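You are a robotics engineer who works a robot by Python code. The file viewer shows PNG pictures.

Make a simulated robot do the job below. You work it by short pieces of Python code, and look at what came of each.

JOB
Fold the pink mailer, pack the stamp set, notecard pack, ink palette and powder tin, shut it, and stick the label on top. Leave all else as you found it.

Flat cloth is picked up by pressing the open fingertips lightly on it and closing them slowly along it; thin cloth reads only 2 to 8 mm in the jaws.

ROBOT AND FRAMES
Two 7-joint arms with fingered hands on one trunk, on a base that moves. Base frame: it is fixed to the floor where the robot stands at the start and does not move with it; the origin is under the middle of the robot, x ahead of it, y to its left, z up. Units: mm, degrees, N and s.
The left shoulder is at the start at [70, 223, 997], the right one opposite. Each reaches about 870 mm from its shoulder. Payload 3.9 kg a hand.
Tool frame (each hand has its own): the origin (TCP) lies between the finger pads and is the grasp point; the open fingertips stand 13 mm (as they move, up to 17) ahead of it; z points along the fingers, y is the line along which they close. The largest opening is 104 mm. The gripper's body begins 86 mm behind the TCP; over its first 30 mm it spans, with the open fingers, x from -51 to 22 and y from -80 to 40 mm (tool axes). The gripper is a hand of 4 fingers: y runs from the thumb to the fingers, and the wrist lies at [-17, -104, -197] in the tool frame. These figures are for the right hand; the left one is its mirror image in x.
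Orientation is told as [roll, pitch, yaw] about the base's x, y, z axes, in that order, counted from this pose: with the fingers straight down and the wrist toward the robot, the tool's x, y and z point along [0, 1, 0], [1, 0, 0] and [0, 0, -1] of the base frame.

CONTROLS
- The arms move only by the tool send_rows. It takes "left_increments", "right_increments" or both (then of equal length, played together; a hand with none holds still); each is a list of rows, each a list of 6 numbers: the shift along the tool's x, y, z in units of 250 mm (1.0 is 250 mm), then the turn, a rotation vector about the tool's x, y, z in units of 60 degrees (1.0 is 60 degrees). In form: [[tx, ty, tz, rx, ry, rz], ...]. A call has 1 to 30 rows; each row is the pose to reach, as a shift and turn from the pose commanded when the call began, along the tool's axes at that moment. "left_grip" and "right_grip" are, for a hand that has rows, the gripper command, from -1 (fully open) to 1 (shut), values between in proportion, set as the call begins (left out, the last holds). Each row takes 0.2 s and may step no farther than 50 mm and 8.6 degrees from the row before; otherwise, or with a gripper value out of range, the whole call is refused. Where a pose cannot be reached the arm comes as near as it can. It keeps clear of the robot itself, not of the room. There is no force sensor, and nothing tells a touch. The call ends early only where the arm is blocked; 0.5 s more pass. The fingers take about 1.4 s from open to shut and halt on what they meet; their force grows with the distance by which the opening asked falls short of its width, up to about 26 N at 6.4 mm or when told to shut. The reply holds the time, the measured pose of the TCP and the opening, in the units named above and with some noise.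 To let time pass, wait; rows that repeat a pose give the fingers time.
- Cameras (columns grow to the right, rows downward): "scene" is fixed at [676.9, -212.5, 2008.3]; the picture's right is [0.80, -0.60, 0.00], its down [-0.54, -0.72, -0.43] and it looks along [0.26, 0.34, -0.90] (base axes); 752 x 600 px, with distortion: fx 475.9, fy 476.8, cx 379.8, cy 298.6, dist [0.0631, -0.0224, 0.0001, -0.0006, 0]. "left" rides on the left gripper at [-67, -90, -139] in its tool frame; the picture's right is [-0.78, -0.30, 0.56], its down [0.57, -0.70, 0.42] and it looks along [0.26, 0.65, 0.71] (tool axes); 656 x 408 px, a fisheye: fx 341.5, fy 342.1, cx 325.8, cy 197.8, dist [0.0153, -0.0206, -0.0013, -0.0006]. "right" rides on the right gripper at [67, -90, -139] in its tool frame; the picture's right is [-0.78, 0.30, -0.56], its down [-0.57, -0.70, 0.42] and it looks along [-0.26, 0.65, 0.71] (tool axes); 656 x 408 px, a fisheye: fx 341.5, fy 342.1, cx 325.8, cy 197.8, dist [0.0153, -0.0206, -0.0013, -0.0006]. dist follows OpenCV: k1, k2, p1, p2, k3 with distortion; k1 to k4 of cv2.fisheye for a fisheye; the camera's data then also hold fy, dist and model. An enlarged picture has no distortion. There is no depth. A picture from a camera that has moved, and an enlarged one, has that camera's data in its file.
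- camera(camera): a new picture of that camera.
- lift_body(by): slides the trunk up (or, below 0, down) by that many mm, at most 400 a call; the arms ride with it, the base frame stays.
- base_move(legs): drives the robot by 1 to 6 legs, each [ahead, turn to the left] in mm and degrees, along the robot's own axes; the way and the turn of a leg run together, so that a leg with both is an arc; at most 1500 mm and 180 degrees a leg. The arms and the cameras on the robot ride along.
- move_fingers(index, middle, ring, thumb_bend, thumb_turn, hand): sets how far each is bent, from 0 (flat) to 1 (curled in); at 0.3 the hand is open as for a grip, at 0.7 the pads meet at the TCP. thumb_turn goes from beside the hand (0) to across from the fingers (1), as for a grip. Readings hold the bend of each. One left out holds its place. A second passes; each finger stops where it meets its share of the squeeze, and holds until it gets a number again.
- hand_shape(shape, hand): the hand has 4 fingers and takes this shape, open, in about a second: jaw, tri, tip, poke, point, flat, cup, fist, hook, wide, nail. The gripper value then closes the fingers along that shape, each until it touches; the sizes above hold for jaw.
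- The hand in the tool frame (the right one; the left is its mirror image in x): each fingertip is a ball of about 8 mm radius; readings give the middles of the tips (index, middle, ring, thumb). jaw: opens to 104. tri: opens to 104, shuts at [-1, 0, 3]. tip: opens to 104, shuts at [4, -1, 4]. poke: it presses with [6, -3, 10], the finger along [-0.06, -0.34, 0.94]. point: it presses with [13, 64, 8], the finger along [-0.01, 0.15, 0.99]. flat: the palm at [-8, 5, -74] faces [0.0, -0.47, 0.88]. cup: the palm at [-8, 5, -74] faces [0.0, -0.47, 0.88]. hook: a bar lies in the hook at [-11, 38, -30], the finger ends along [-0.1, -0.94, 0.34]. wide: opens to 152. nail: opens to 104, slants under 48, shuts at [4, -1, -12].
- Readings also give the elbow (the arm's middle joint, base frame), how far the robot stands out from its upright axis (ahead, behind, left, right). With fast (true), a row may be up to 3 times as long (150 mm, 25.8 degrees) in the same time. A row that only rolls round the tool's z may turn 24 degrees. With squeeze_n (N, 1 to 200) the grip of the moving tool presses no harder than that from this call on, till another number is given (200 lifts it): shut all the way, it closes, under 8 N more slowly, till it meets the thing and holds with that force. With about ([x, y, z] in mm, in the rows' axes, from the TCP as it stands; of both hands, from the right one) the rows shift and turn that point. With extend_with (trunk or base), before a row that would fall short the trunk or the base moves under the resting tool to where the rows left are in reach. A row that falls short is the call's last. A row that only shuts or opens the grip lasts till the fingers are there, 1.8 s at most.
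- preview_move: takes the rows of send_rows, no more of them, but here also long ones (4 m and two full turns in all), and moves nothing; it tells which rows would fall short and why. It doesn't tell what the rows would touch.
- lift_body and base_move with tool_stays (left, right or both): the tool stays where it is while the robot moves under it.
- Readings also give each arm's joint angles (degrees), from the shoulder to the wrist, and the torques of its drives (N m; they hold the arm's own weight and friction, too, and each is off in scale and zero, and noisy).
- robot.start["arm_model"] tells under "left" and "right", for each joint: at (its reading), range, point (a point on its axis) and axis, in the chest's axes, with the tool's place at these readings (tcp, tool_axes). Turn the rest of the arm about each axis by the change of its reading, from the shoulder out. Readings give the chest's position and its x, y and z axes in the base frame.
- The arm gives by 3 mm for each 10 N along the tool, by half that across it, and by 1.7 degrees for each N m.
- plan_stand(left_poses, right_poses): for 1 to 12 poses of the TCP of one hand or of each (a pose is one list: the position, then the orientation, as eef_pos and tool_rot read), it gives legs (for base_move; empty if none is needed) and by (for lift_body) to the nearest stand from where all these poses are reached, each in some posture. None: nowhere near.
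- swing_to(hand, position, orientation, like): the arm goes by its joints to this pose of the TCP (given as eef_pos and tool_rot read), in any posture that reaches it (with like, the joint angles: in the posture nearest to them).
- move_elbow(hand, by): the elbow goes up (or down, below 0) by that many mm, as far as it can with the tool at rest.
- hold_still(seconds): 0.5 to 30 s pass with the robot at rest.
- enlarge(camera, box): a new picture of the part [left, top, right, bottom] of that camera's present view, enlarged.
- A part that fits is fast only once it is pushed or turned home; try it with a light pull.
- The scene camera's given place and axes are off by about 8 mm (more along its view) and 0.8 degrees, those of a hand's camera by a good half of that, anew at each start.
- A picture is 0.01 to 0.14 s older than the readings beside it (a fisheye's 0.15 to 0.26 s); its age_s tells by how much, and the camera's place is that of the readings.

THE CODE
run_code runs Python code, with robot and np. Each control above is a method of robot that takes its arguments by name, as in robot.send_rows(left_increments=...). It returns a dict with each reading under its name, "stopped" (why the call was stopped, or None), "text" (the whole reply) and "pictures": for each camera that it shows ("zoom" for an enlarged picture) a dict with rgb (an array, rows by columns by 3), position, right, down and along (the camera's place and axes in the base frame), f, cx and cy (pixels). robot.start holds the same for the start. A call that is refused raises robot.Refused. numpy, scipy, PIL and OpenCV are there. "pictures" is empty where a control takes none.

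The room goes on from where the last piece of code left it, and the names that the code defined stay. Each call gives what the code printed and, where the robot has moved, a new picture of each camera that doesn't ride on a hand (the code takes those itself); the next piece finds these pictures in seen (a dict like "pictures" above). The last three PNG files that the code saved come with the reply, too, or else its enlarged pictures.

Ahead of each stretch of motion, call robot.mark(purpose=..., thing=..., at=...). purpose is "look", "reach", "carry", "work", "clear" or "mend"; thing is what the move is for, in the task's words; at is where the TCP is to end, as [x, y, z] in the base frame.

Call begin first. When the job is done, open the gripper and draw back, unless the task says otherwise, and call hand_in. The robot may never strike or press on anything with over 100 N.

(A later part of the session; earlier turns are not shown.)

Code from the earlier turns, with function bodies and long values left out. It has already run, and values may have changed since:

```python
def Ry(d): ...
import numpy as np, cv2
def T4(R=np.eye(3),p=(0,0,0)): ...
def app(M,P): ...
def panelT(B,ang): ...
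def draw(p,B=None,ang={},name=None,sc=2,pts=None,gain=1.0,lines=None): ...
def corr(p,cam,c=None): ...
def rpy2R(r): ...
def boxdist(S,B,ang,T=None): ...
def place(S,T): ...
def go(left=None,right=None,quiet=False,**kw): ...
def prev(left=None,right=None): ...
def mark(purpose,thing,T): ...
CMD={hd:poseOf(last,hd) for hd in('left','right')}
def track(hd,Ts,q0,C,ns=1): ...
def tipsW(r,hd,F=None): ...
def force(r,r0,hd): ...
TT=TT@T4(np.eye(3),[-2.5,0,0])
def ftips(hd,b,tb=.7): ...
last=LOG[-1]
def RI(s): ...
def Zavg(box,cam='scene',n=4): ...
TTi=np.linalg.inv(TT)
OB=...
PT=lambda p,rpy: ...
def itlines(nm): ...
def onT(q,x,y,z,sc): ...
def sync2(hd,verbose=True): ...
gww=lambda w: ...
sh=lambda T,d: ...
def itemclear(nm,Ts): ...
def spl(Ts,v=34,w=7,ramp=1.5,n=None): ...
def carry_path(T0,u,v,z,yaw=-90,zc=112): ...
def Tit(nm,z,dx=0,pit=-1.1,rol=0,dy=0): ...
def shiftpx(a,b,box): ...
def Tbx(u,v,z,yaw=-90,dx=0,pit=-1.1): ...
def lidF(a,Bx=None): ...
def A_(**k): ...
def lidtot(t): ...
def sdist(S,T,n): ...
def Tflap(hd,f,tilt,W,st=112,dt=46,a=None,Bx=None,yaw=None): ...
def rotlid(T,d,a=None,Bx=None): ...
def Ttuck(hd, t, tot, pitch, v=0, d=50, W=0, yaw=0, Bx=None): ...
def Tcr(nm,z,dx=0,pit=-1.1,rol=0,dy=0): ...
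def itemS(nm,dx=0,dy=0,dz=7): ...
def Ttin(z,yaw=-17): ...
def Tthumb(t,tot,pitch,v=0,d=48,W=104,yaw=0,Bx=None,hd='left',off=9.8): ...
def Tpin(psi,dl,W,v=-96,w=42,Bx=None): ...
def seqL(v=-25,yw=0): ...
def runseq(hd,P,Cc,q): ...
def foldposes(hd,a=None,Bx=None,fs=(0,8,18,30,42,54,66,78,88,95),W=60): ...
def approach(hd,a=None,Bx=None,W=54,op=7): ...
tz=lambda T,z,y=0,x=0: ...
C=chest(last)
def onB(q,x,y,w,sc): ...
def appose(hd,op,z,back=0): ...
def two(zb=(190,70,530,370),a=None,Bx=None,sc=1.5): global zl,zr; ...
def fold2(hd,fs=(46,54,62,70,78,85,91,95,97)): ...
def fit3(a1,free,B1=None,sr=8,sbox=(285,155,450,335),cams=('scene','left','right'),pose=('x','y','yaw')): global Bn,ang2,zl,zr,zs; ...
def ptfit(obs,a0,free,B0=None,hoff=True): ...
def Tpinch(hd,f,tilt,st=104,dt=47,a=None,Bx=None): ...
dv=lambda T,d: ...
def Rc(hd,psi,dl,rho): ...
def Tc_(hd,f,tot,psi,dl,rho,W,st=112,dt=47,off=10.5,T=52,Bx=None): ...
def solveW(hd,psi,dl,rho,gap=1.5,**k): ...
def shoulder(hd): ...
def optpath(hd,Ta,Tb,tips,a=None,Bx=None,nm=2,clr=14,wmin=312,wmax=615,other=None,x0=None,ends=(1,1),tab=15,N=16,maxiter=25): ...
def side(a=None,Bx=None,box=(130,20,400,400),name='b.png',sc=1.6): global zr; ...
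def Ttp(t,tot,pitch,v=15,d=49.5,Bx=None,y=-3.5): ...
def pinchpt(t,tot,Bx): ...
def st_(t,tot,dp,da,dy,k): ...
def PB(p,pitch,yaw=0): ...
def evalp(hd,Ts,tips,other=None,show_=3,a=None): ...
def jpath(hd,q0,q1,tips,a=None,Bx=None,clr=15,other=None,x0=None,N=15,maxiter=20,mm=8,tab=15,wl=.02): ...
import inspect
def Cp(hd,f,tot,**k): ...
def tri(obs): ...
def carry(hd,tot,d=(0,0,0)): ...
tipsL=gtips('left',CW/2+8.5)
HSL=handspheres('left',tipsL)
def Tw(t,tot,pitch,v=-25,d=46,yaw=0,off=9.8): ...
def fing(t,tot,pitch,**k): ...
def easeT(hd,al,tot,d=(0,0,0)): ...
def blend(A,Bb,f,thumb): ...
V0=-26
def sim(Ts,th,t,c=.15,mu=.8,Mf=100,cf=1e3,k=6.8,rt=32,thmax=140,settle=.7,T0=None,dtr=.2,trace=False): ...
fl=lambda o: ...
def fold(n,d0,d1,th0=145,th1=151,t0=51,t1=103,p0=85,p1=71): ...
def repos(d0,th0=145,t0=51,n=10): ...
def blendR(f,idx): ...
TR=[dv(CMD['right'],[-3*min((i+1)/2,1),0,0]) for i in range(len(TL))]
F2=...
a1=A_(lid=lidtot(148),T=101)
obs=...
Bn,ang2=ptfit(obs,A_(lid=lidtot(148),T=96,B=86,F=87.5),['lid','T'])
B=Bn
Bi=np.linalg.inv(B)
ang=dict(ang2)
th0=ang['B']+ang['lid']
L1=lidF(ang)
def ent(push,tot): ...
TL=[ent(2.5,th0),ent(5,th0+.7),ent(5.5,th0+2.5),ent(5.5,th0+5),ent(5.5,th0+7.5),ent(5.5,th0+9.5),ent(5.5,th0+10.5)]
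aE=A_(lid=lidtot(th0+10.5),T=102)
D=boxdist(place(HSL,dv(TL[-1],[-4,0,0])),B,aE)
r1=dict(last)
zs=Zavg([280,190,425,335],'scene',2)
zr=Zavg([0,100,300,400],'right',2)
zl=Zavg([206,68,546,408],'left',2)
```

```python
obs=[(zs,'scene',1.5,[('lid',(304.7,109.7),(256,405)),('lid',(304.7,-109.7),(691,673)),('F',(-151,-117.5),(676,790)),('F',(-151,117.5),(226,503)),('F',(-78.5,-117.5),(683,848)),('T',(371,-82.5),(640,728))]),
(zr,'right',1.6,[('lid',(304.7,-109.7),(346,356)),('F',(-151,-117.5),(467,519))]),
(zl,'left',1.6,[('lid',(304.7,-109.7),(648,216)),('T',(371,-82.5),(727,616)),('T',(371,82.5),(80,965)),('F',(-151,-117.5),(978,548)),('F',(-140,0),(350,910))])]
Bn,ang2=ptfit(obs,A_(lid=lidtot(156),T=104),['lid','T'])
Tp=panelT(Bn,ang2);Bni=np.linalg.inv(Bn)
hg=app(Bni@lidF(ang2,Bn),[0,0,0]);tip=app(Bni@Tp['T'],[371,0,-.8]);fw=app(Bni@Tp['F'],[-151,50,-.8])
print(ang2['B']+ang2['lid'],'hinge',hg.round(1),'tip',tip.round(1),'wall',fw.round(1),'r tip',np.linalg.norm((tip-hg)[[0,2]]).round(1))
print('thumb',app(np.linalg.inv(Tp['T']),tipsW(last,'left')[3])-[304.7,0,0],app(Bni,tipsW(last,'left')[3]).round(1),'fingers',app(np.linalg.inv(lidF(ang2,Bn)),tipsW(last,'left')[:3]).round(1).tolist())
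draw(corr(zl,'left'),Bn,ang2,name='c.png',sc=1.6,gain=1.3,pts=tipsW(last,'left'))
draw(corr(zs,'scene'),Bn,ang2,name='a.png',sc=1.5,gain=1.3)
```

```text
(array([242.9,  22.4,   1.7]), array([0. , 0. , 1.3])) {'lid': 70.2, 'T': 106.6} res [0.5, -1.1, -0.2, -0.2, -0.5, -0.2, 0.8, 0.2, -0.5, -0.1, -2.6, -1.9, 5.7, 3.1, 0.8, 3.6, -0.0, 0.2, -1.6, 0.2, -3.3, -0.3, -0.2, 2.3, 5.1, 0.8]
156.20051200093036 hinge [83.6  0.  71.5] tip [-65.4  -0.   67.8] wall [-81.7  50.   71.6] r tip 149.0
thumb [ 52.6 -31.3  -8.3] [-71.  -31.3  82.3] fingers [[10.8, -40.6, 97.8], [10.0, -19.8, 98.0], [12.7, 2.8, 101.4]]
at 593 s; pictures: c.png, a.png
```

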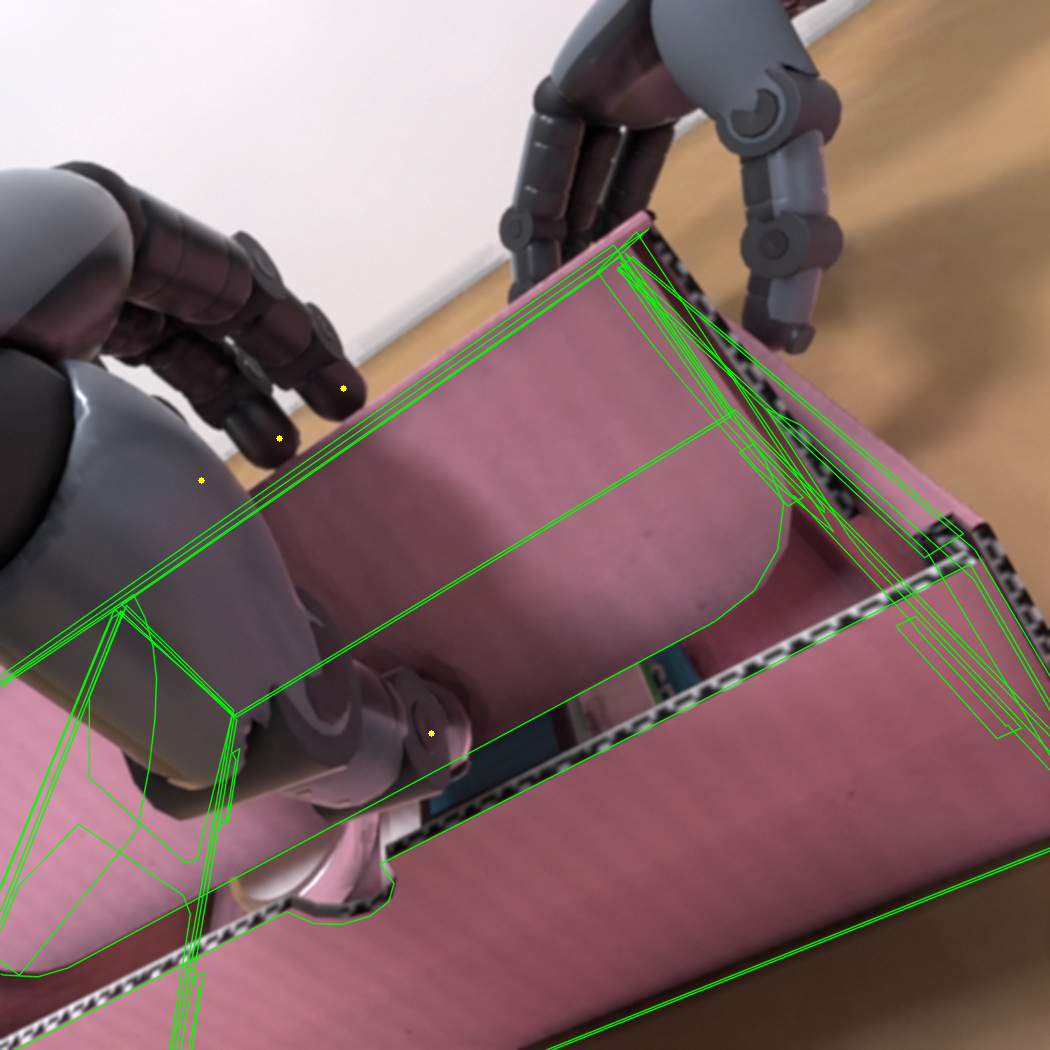

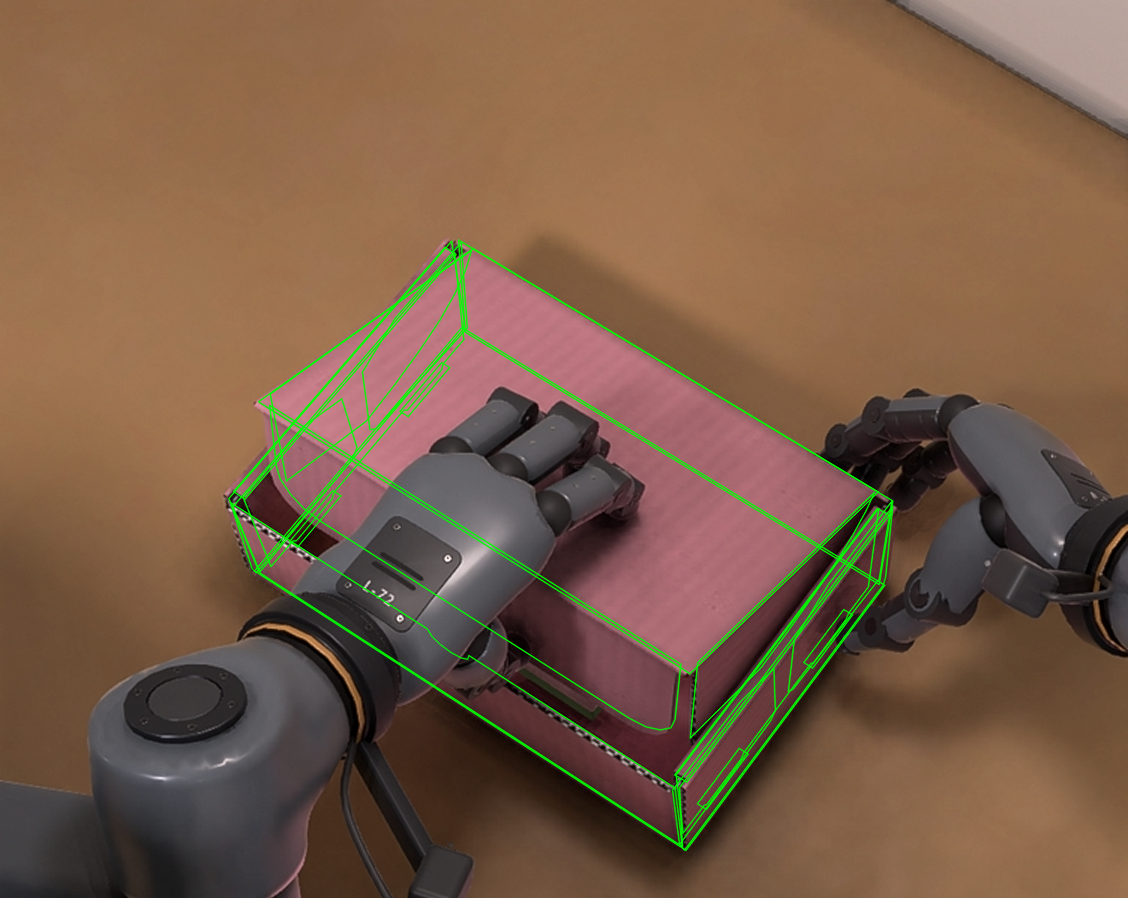

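```python
B=Bn;Bi=np.linalg.inv(B);ang=dict(ang2);th0=ang['B']+ang['lid']
M0=np.linalg.inv(lidF(ang))@CMD['left'];f0=app(M0,tipsL[1]);p0=np.degrees(np.arcsin(-(Bi@CMD['left'])[2,2]));print(f0,p0)
def press(tot,pitch,extra):
    R=B[:3,:3]@Ry(-(90-pitch))@rpy2R([0,0,0]);s=f0[2]-8*np.radians(tot-th0+pitch-p0)
    return T4(R,app(lidF(A_(lid=lidtot(tot))),[f0[0]-extra,f0[1],s])-R@tipsL[1])
PR=[(157.2,62,.5),(159.5,66,1.5),(162.5,71.5,2),(166,77.5,2.5),(169.5,83,2.5),(173,88,2.5),(176,91.5,2.5),(177.5,93,2.5)]
TL=[press(*x) for x in PR]
print([app(Bi@T,tipsL[3])[[0,2]].round(1).tolist() for T in [CMD['left']]+TL])
print([app(Bi@T,tipsL[1])[[0,2]].round(1).tolist() for T in [CMD['left']]+TL])
print([round(boxdist(place(HSL,T),B,ang)['F'].min(),1) for T in TL+[press(181,96.5,3)]])
Q,E=track('left',TL+[press(181,96.5,3)],last['left_joint angles'],C);print(Q[-3:].round(),E.max())
prev(left=TL+[press(181,96.5,3)])
```

```text
[ 10.5 -15.   96.4] 60.500488842252835
[[-70.6, 82.8], [-72.4, 82.6], [-76.0, 82.9], [-79.7, 84.8], [-82.6, 86.7], [-84.1, 88.6], [-84.6, 89.9], [-84.5, 90.1], [-84.3, 89.8]]
[[-0.4, 120.0], [-1.1, 118.0], [-2.4, 113.3], [-3.5, 107.9], [-4.4, 101.7], [-4.8, 96.1], [-5.0, 90.5], [-5.0, 85.8], [-4.9, 83.4]]
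[np.float64(5.5), np.float64(3.8), np.float64(4.5), np.float64(6.3), np.float64(8.3), np.float64(9.7), np.float64(9.8), np.float64(9.6), np.float64(8.4)]
[[ 18.  18. -47. 118.  -4. -96.  55.]
 [ 18.  17. -46. 118.  -2. -96.  54.]
 [ 20.  16. -45. 116.   1. -98.  53.]] 5.951301092748067e-05
every row is in reach
at 593 s; pictures: scene
```

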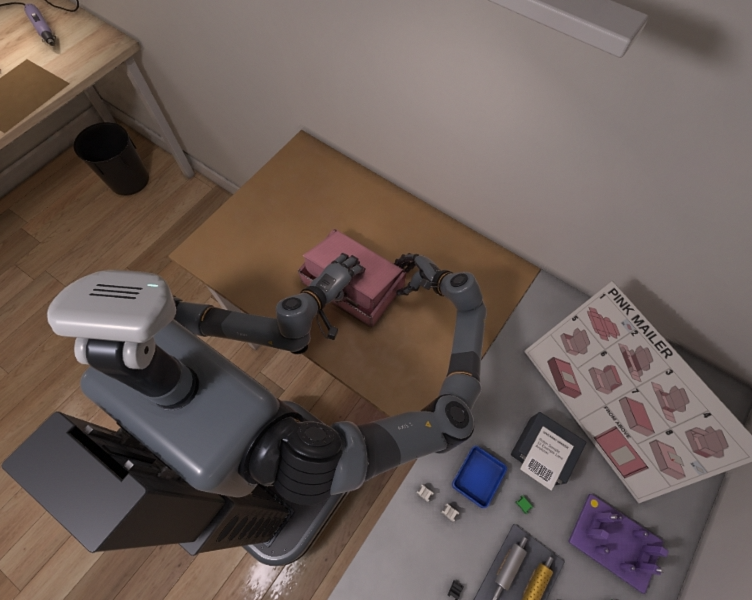

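```python
r1=dict(last)
mark('work','pink mailer lid',TL[-1])
r=go(left=TL)
print(force(last,r1,'left').round(1),force(last,r1,'right').round(1))
aE=A_(lid=lidtot(177),T=84)
zs=Zavg([280,190,425,335],'scene',2);draw(corr(zs,'scene'),None,name='a.png',sc=1.5,gain=1.3)
zr=Zavg([40,130,300,390],'right',2);draw(corr(zr,'right'),None,name='b.png',sc=1.6,gain=1.3)
zl=Zavg([206,68,546,408],'left',2);draw(corr(zl,'left'),B,aE,name='c.png',sc=1.6,gain=1.3,pts=tipsW(last,'left'))
```

```text
t 594.7 stopped None chest [495.9, 104.8, 1205.4]
left table [198.3  -4.3  94.2] [0.  2.8 1.3] err(table) [-0.8  0.3  3. ] rot [-0.2  0.   0. ] w 60.7
   q [18.8, 17.1, -46.4, 118.0, -2.2, -96.9, 54.3] tau [8.79, -1.67, 3.05, 6.14, -0.66, 0.27, 0.14] 
   tips [[-9.7, 37.8, 3.6], [10.1, 37.9, 3.5], [33.2, 39.0, 0.0], [-0.2, -40.1, 3.3]] [0.46, 0.47, 0.46, 0.47, 1.0]
[2.3 0.6 1.6] [-2.9 -0.2 -0.5]
at 595 s; pictures: scene, a.png, b.png, c.png
```

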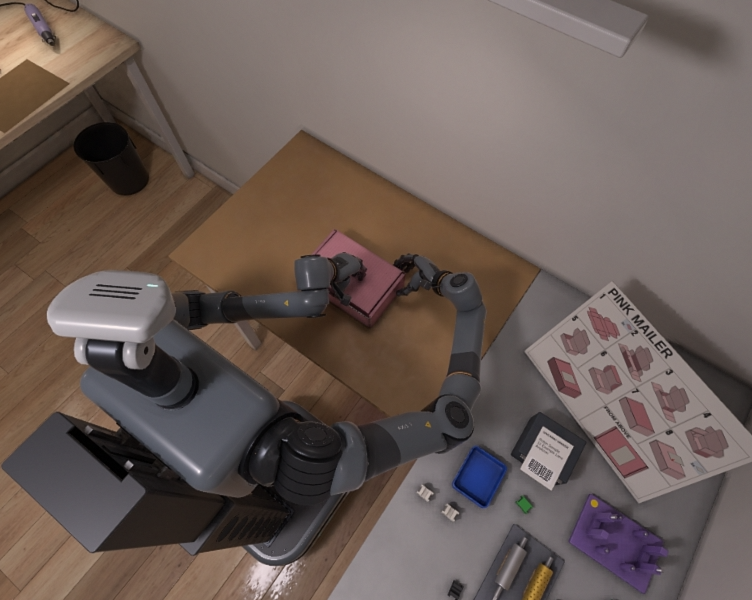

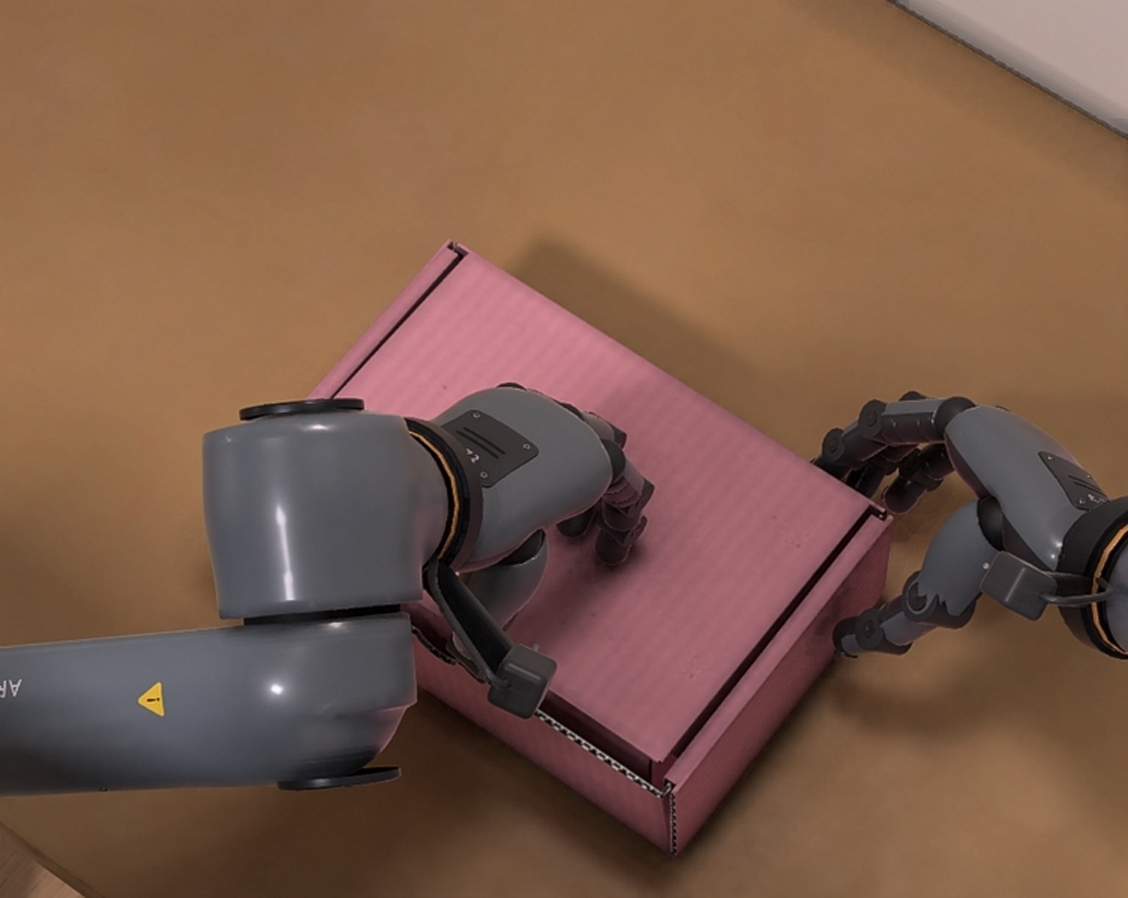

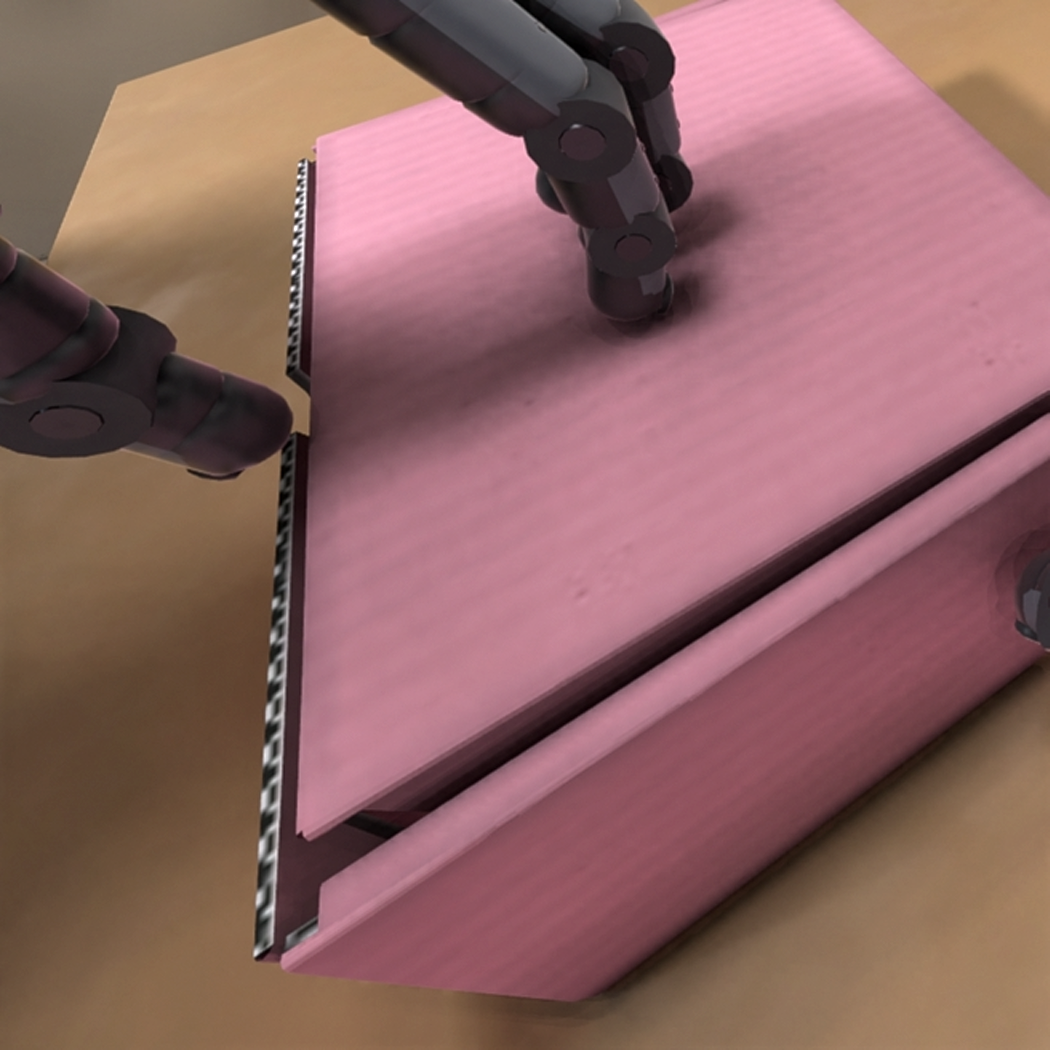

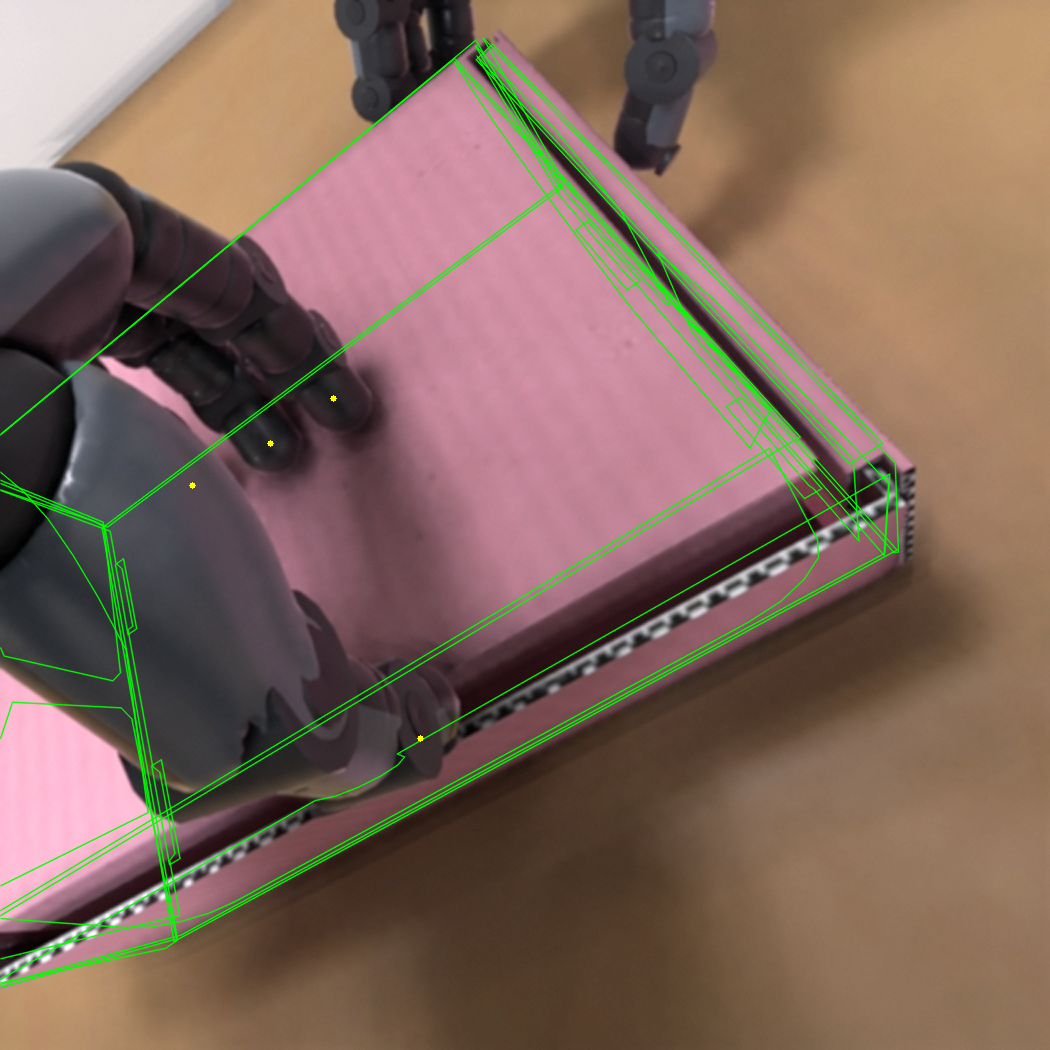

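```python
obs=[(zs,'scene',1.5,[('lid',(304.7,-109.7),(664,764)),('F',(-151,-117.5),(666,795)),('F',(-78.5,-117.5),(675,852)),('B',(151,-117.5),(887,511)),('B',(151,117.5),(452,242))]),
(zr,'right',1.6,[('lid',(304.7,-109.7),(303,836)),('lid',(304.7,109.7),(314,148)),('F',(-151,-117.5),(262,957)),('F',(-151,117.5),(303,160)),('sR',(-80,-193.5),(286,964))]),
(zl,'left',1.6,[('lid',(304.7,-109.7),(815,462)),('F',(-151,-117.5),(898,497))])]
Bn,ang2=ptfit(obs,A_(lid=lidtot(177),T=84),['lid','F','B'])
Tp=panelT(Bn,ang2);Bni=np.linalg.inv(Bn)
print(ang2['B']+ang2['lid'],'ridge',app(Bni@Tp['lid'],[304.7,0,-.8]).round(1),'fingers',app(Bni,tipsW(last,'left')).round(1).tolist())
zp=Zavg([490,395,610,515],'scene',4);draw(corr(zp,'scene'),None,name='a.png',sc=1.5,gain=1.3)
zg=Zavg([570,400,680,500],'scene',4);draw(corr(zg,'scene'),None,name='b.png',sc=1.3,gain=1.3)
draw(corr(zr,'right'),Bn,ang2,name='c.png',sc=1.4,gain=1.3)
```

```text
(array([240.4,  22.8,   1.7]), array([0. , 0. , 0.4])) {'lid': 88.8, 'F': 87.1, 'B': 88.4} res [-0.6, -0.5, -0.5, 0.1, -0.6, 0.2, -0.3, 0.2, 0.8, 0.6, 0.7, 0.9, 0.3, -3.7, 2.5, -0.5, -1.1, 0.2, -0.3, -0.7, 1.4, 0.7, 1.9, 0.2]
177.1778539463022 ridge [-73.   -0.   79.2] fingers [[-4.7, -35.9, 87.1], [-4.9, -16.1, 87.2], [-3.9, 7.0, 90.6], [-82.6, -27.6, 91.2]]
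at 595 s; pictures: a.png, b.png, c.png
```

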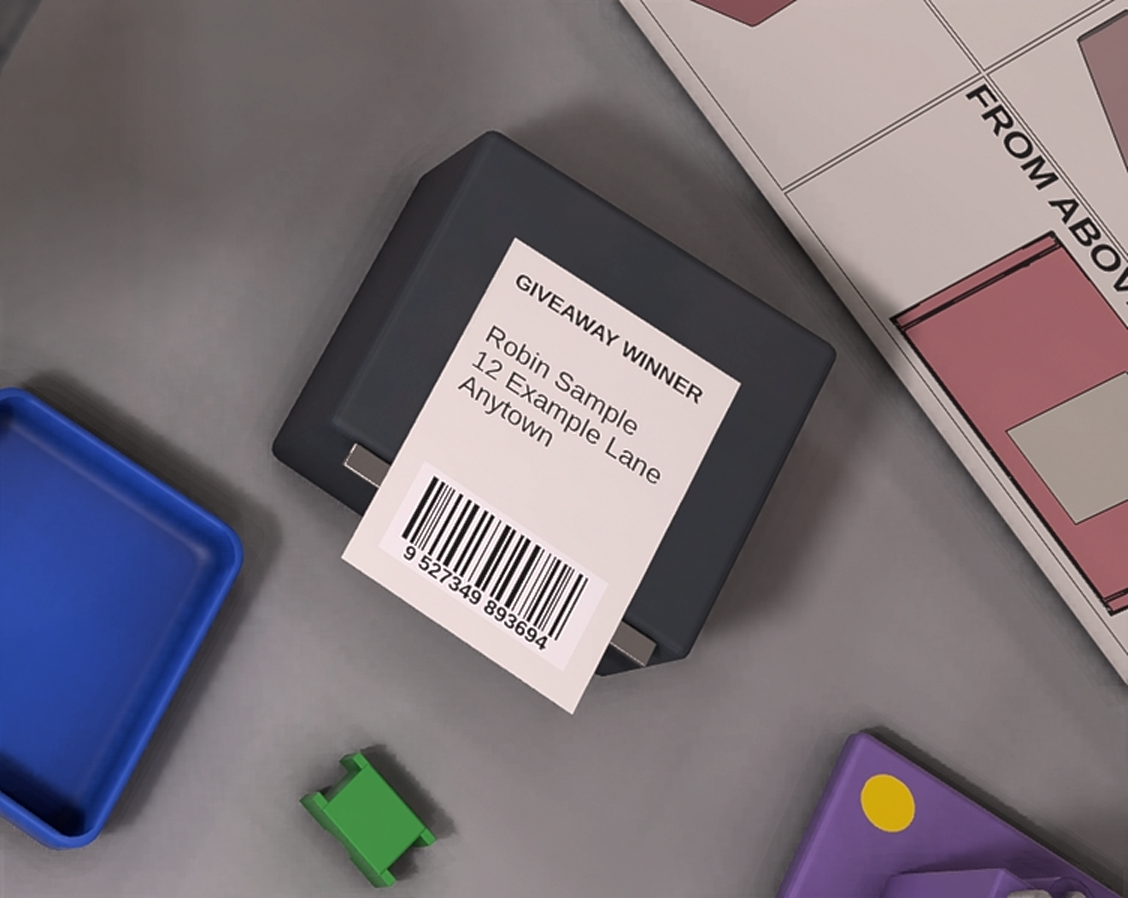

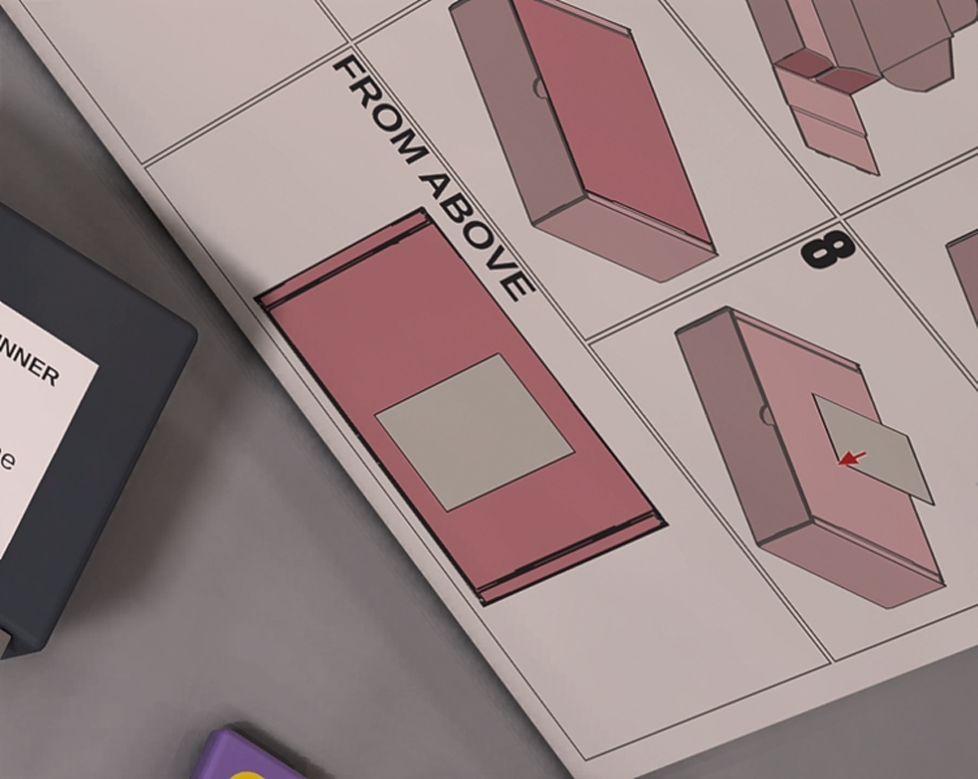

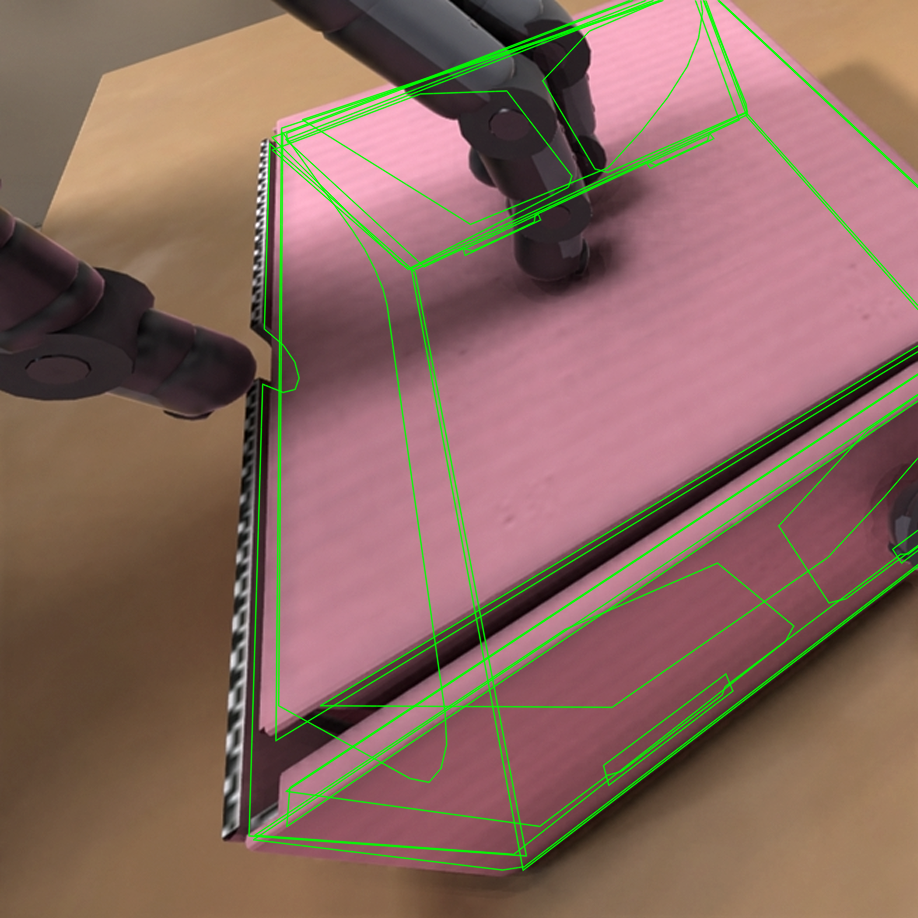

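```python
B=Bn;Bi=np.linalg.inv(B);ang=dict(ang2)
def dn(dz,dp):
    T=CMD['left'];p=app(T,tipsL[1])+np.array([0,0,-dz]);R=B[:3,:3]@Ry(dp)@B[:3,:3].T@T[:3,:3];return T4(R,p-R@tipsL[1])
TL=[dn(2.5,.8),dn(5,1.6),dn(6.5,2)]
print([app(Bi@T,tipsL[3]).round(1).tolist() for T in [CMD['left']]+TL])
r1=dict(last)
mark('work','pink mailer lid',TL[-1])
r=go(left=TL)
print(force(last,r1,'left').round(1))
zs=Zavg([280,190,425,335],'scene',2);draw(corr(zs,'scene'),None,name='a.png',sc=1.5,gain=1.3)
zr=Zavg([40,130,300,390],'right',2);draw(corr(zr,'right'),None,name='b.png',sc=1.6,gain=1.3)
```

```text
[[-81.4, -27.7, 89.8], [-81.3, -27.7, 88.4], [-81.2, -27.7, 87.0], [-81.2, -27.7, 86.1]]
t 595.6 stopped None chest [494.6, 103.7, 1207.8]
left table [198.9  -4.5  89.3] [0.1 4.8 1. ] err(table) [-0.4  0.1  3.2] rot [-0.2  0.1  0.2] w 61.1
   q [19.1, 16.5, -45.7, 117.0, -0.6, -97.5, 53.7] tau [6.97, -1.05, 1.78, 5.53, -0.06, 0.11, 0.08] 
   tips [[-9.5, 39.5, 3.4], [10.9, 39.0, 4.4], [33.2, 39.0, 0.0], [-0.2, -40.1, 3.3]] [0.46, 0.46, 0.46, 0.47, 1.0]
[1.3 0.9 3. ]
at 596 s; pictures: scene, a.png, b.png
```

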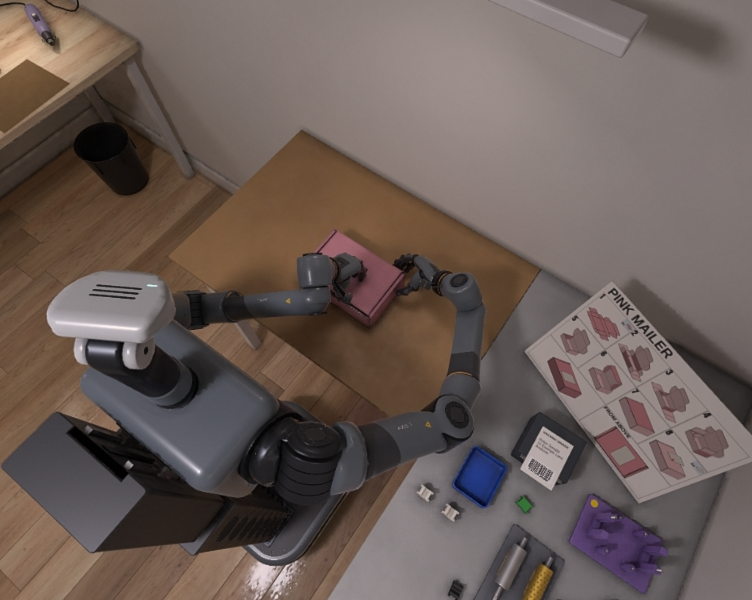

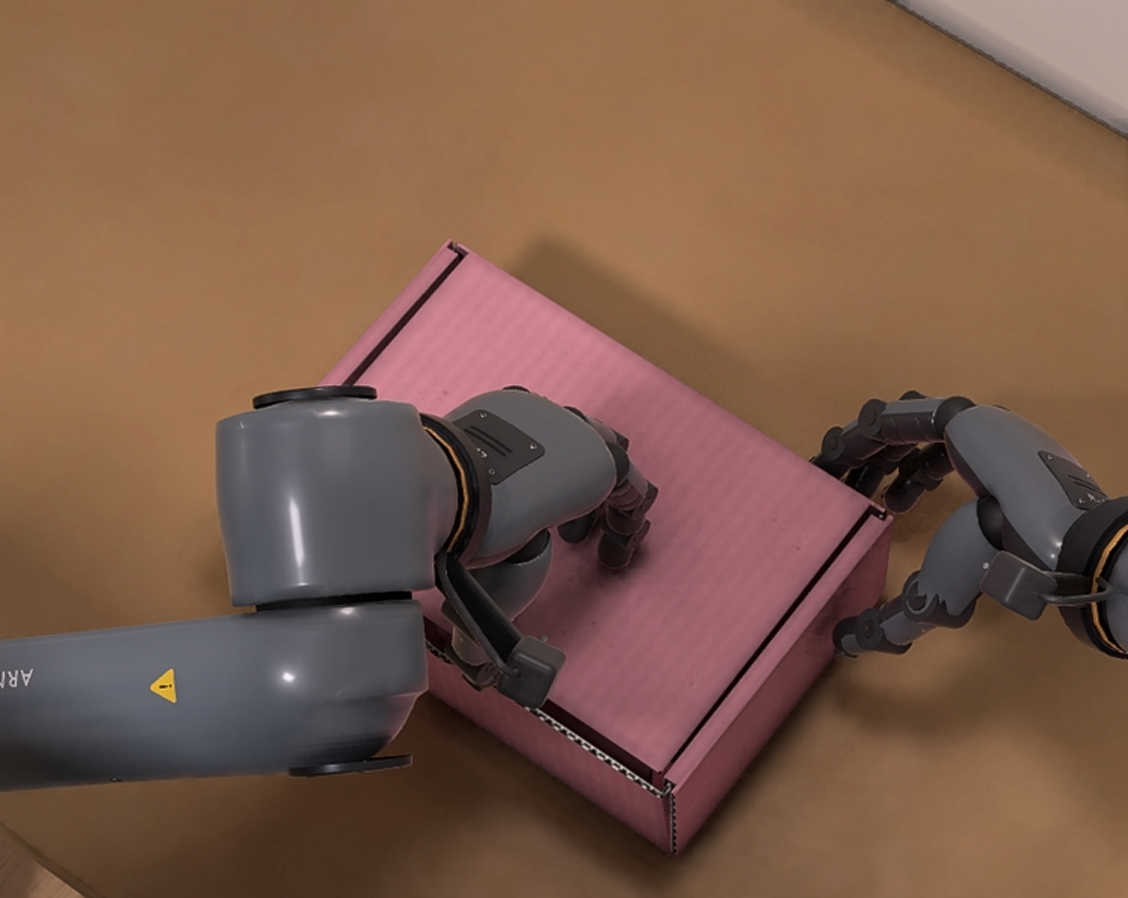

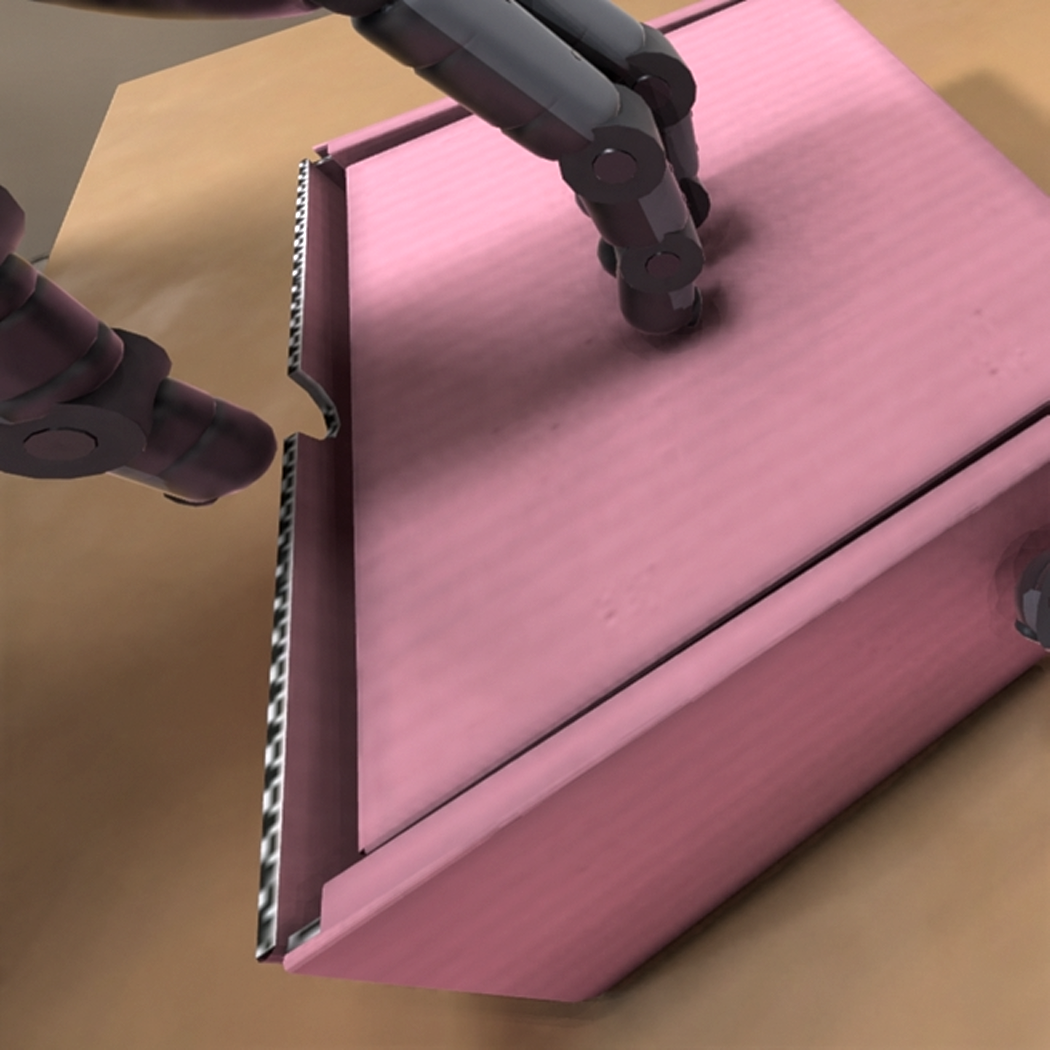

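```python
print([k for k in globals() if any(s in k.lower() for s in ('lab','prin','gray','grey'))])
print(np.round(app(TTi,OB[:,:3])).astype(int).tolist(),OB[:,3])
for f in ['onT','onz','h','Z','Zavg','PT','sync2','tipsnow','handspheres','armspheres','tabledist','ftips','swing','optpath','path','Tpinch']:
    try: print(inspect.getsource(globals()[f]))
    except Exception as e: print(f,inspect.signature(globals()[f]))
G=np.float32([(254,299),(424,207),(668,524),(483,606)]);H=cv2.getPerspectiveTransform(G,np.float32([(-81,121.5),(81,121.5),(81,-121.5),(-81,-121.5)]))
print(cv2.perspectiveTransform(np.float32([[(375,415),(500,353),(575,452),(447,512)]]),H))
```

```text
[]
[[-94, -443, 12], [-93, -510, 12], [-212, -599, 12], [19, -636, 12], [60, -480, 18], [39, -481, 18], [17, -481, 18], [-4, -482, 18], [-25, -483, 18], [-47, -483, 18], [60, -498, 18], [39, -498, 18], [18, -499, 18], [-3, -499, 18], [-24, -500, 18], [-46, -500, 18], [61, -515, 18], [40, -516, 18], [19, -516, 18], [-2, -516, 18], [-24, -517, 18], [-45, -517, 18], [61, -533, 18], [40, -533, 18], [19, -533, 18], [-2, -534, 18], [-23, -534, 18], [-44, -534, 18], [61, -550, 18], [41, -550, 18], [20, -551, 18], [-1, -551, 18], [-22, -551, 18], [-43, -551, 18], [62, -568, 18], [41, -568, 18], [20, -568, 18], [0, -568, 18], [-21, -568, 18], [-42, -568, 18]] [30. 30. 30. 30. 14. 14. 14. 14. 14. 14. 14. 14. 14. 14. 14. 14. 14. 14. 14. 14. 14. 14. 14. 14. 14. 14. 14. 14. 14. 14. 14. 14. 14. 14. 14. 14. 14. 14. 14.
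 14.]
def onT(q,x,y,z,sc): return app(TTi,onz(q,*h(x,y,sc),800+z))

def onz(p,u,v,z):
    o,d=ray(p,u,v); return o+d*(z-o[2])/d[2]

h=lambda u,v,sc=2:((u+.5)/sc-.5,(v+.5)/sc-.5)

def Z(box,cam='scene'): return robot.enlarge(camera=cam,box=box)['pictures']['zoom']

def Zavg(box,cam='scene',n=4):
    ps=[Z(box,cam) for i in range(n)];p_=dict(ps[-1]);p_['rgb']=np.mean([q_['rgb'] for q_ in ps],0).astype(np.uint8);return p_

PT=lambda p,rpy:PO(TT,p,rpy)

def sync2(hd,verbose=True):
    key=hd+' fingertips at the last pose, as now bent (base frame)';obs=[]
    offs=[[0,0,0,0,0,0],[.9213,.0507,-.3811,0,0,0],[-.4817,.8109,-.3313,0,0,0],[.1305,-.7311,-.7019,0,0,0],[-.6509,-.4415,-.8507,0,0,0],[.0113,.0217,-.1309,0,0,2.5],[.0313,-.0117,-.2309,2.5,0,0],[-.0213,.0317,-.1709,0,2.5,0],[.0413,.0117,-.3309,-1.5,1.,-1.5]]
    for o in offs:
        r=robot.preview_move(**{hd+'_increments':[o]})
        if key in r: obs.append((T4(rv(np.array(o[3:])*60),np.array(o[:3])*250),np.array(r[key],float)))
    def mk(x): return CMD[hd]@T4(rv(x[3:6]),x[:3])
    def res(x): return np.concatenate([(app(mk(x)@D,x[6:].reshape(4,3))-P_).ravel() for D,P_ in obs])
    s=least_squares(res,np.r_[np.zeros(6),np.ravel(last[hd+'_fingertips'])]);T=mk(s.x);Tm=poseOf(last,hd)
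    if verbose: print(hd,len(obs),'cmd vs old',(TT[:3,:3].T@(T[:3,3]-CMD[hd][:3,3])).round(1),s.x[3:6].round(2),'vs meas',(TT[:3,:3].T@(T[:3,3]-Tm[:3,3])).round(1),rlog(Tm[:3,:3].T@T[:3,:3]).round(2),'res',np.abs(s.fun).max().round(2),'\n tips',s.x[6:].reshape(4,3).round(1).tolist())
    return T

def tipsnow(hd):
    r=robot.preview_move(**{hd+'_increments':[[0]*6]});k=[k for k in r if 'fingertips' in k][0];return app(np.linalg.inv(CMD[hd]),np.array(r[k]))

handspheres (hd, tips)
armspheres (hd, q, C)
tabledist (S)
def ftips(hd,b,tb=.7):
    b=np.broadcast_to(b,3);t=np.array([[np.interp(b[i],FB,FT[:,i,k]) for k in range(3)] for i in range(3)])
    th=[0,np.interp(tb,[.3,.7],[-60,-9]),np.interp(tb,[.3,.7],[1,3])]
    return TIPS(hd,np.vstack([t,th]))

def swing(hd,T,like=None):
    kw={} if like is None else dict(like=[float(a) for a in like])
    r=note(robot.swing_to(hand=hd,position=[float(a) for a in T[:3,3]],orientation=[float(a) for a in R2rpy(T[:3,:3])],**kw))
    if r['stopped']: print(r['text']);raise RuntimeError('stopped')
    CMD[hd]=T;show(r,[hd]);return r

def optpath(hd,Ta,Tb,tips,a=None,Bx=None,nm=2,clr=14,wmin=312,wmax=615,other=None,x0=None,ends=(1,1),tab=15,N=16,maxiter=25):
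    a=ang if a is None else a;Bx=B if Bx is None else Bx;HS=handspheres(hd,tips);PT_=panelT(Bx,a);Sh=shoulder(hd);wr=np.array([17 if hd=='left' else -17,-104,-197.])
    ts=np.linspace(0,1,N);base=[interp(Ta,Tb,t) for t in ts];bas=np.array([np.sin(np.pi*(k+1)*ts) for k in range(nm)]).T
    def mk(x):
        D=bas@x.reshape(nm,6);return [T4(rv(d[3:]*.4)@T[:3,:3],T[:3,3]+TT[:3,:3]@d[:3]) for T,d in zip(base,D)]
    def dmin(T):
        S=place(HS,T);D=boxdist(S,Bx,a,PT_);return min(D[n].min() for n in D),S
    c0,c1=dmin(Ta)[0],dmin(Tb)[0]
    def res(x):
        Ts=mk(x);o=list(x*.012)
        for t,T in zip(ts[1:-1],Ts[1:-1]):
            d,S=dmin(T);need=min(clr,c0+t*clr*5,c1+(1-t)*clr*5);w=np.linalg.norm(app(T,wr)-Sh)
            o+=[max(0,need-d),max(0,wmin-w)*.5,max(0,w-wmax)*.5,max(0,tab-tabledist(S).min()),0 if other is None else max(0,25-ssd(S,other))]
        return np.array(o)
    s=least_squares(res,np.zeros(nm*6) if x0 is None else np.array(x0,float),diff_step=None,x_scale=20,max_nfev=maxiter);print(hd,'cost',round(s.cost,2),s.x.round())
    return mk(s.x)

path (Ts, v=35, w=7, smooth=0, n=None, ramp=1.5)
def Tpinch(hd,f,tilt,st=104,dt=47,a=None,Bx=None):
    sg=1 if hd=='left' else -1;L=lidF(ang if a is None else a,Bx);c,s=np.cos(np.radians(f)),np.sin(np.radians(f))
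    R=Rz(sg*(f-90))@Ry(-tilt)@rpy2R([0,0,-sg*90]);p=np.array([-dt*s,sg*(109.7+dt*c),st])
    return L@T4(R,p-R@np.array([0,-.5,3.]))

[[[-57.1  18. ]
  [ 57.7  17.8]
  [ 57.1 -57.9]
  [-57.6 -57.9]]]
at 596 s; pictures: none, as the robot has not moved
```

```python
qp=corr(zp,'scene')
LC=[(514,238),(741,383),(573,714),(341,557)]
for z in (55,65,75,85):
    P=np.array([onT(qp,x,y,z,1.5) for x,y in LC]);print(z,P[:,:2].round(1).tolist(),np.linalg.norm(P-np.roll(P,-1,0),axis=1).round(1))
for top,bot in [((333,424),(272,453)),((492,131),(421,180)),((686,655),(604,675))]:
    b0=onT(qp,*bot,0,1.5);zz=np.arange(30,110,1.);e=[np.linalg.norm(onT(qp,*top,z,1.5)[:2]-b0[:2]) for z in zz];print(b0.round(1),zz[np.argmin(e)],round(min(e),1))
zc=Zavg([380,400,630,600],'scene',3);qc=corr(zc,'scene')
ls=[app(TT,np.array([[a,-390,0],[a,-900,0]])) for a in (-300,-200,-100,0,100,200)]+[app(TT,np.array([[-300,b,0],[250,b,0]])) for b in (-400,-500,-600,-700,-800)]
draw(qc,None,name='a.png',sc=1.6,gain=1.3,lines=ls)
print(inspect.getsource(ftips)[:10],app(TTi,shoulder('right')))
```

```text
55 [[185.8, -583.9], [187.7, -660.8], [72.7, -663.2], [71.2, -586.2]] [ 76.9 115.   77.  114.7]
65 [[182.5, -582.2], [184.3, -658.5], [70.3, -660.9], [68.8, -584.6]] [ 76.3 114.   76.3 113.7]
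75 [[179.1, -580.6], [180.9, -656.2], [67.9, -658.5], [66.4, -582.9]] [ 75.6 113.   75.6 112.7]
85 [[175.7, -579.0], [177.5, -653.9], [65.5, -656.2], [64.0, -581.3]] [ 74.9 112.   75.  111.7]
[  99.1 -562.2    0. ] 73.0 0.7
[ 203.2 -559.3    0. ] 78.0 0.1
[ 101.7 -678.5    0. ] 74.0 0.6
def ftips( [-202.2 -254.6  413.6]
at 596 s; pictures: a.png
```

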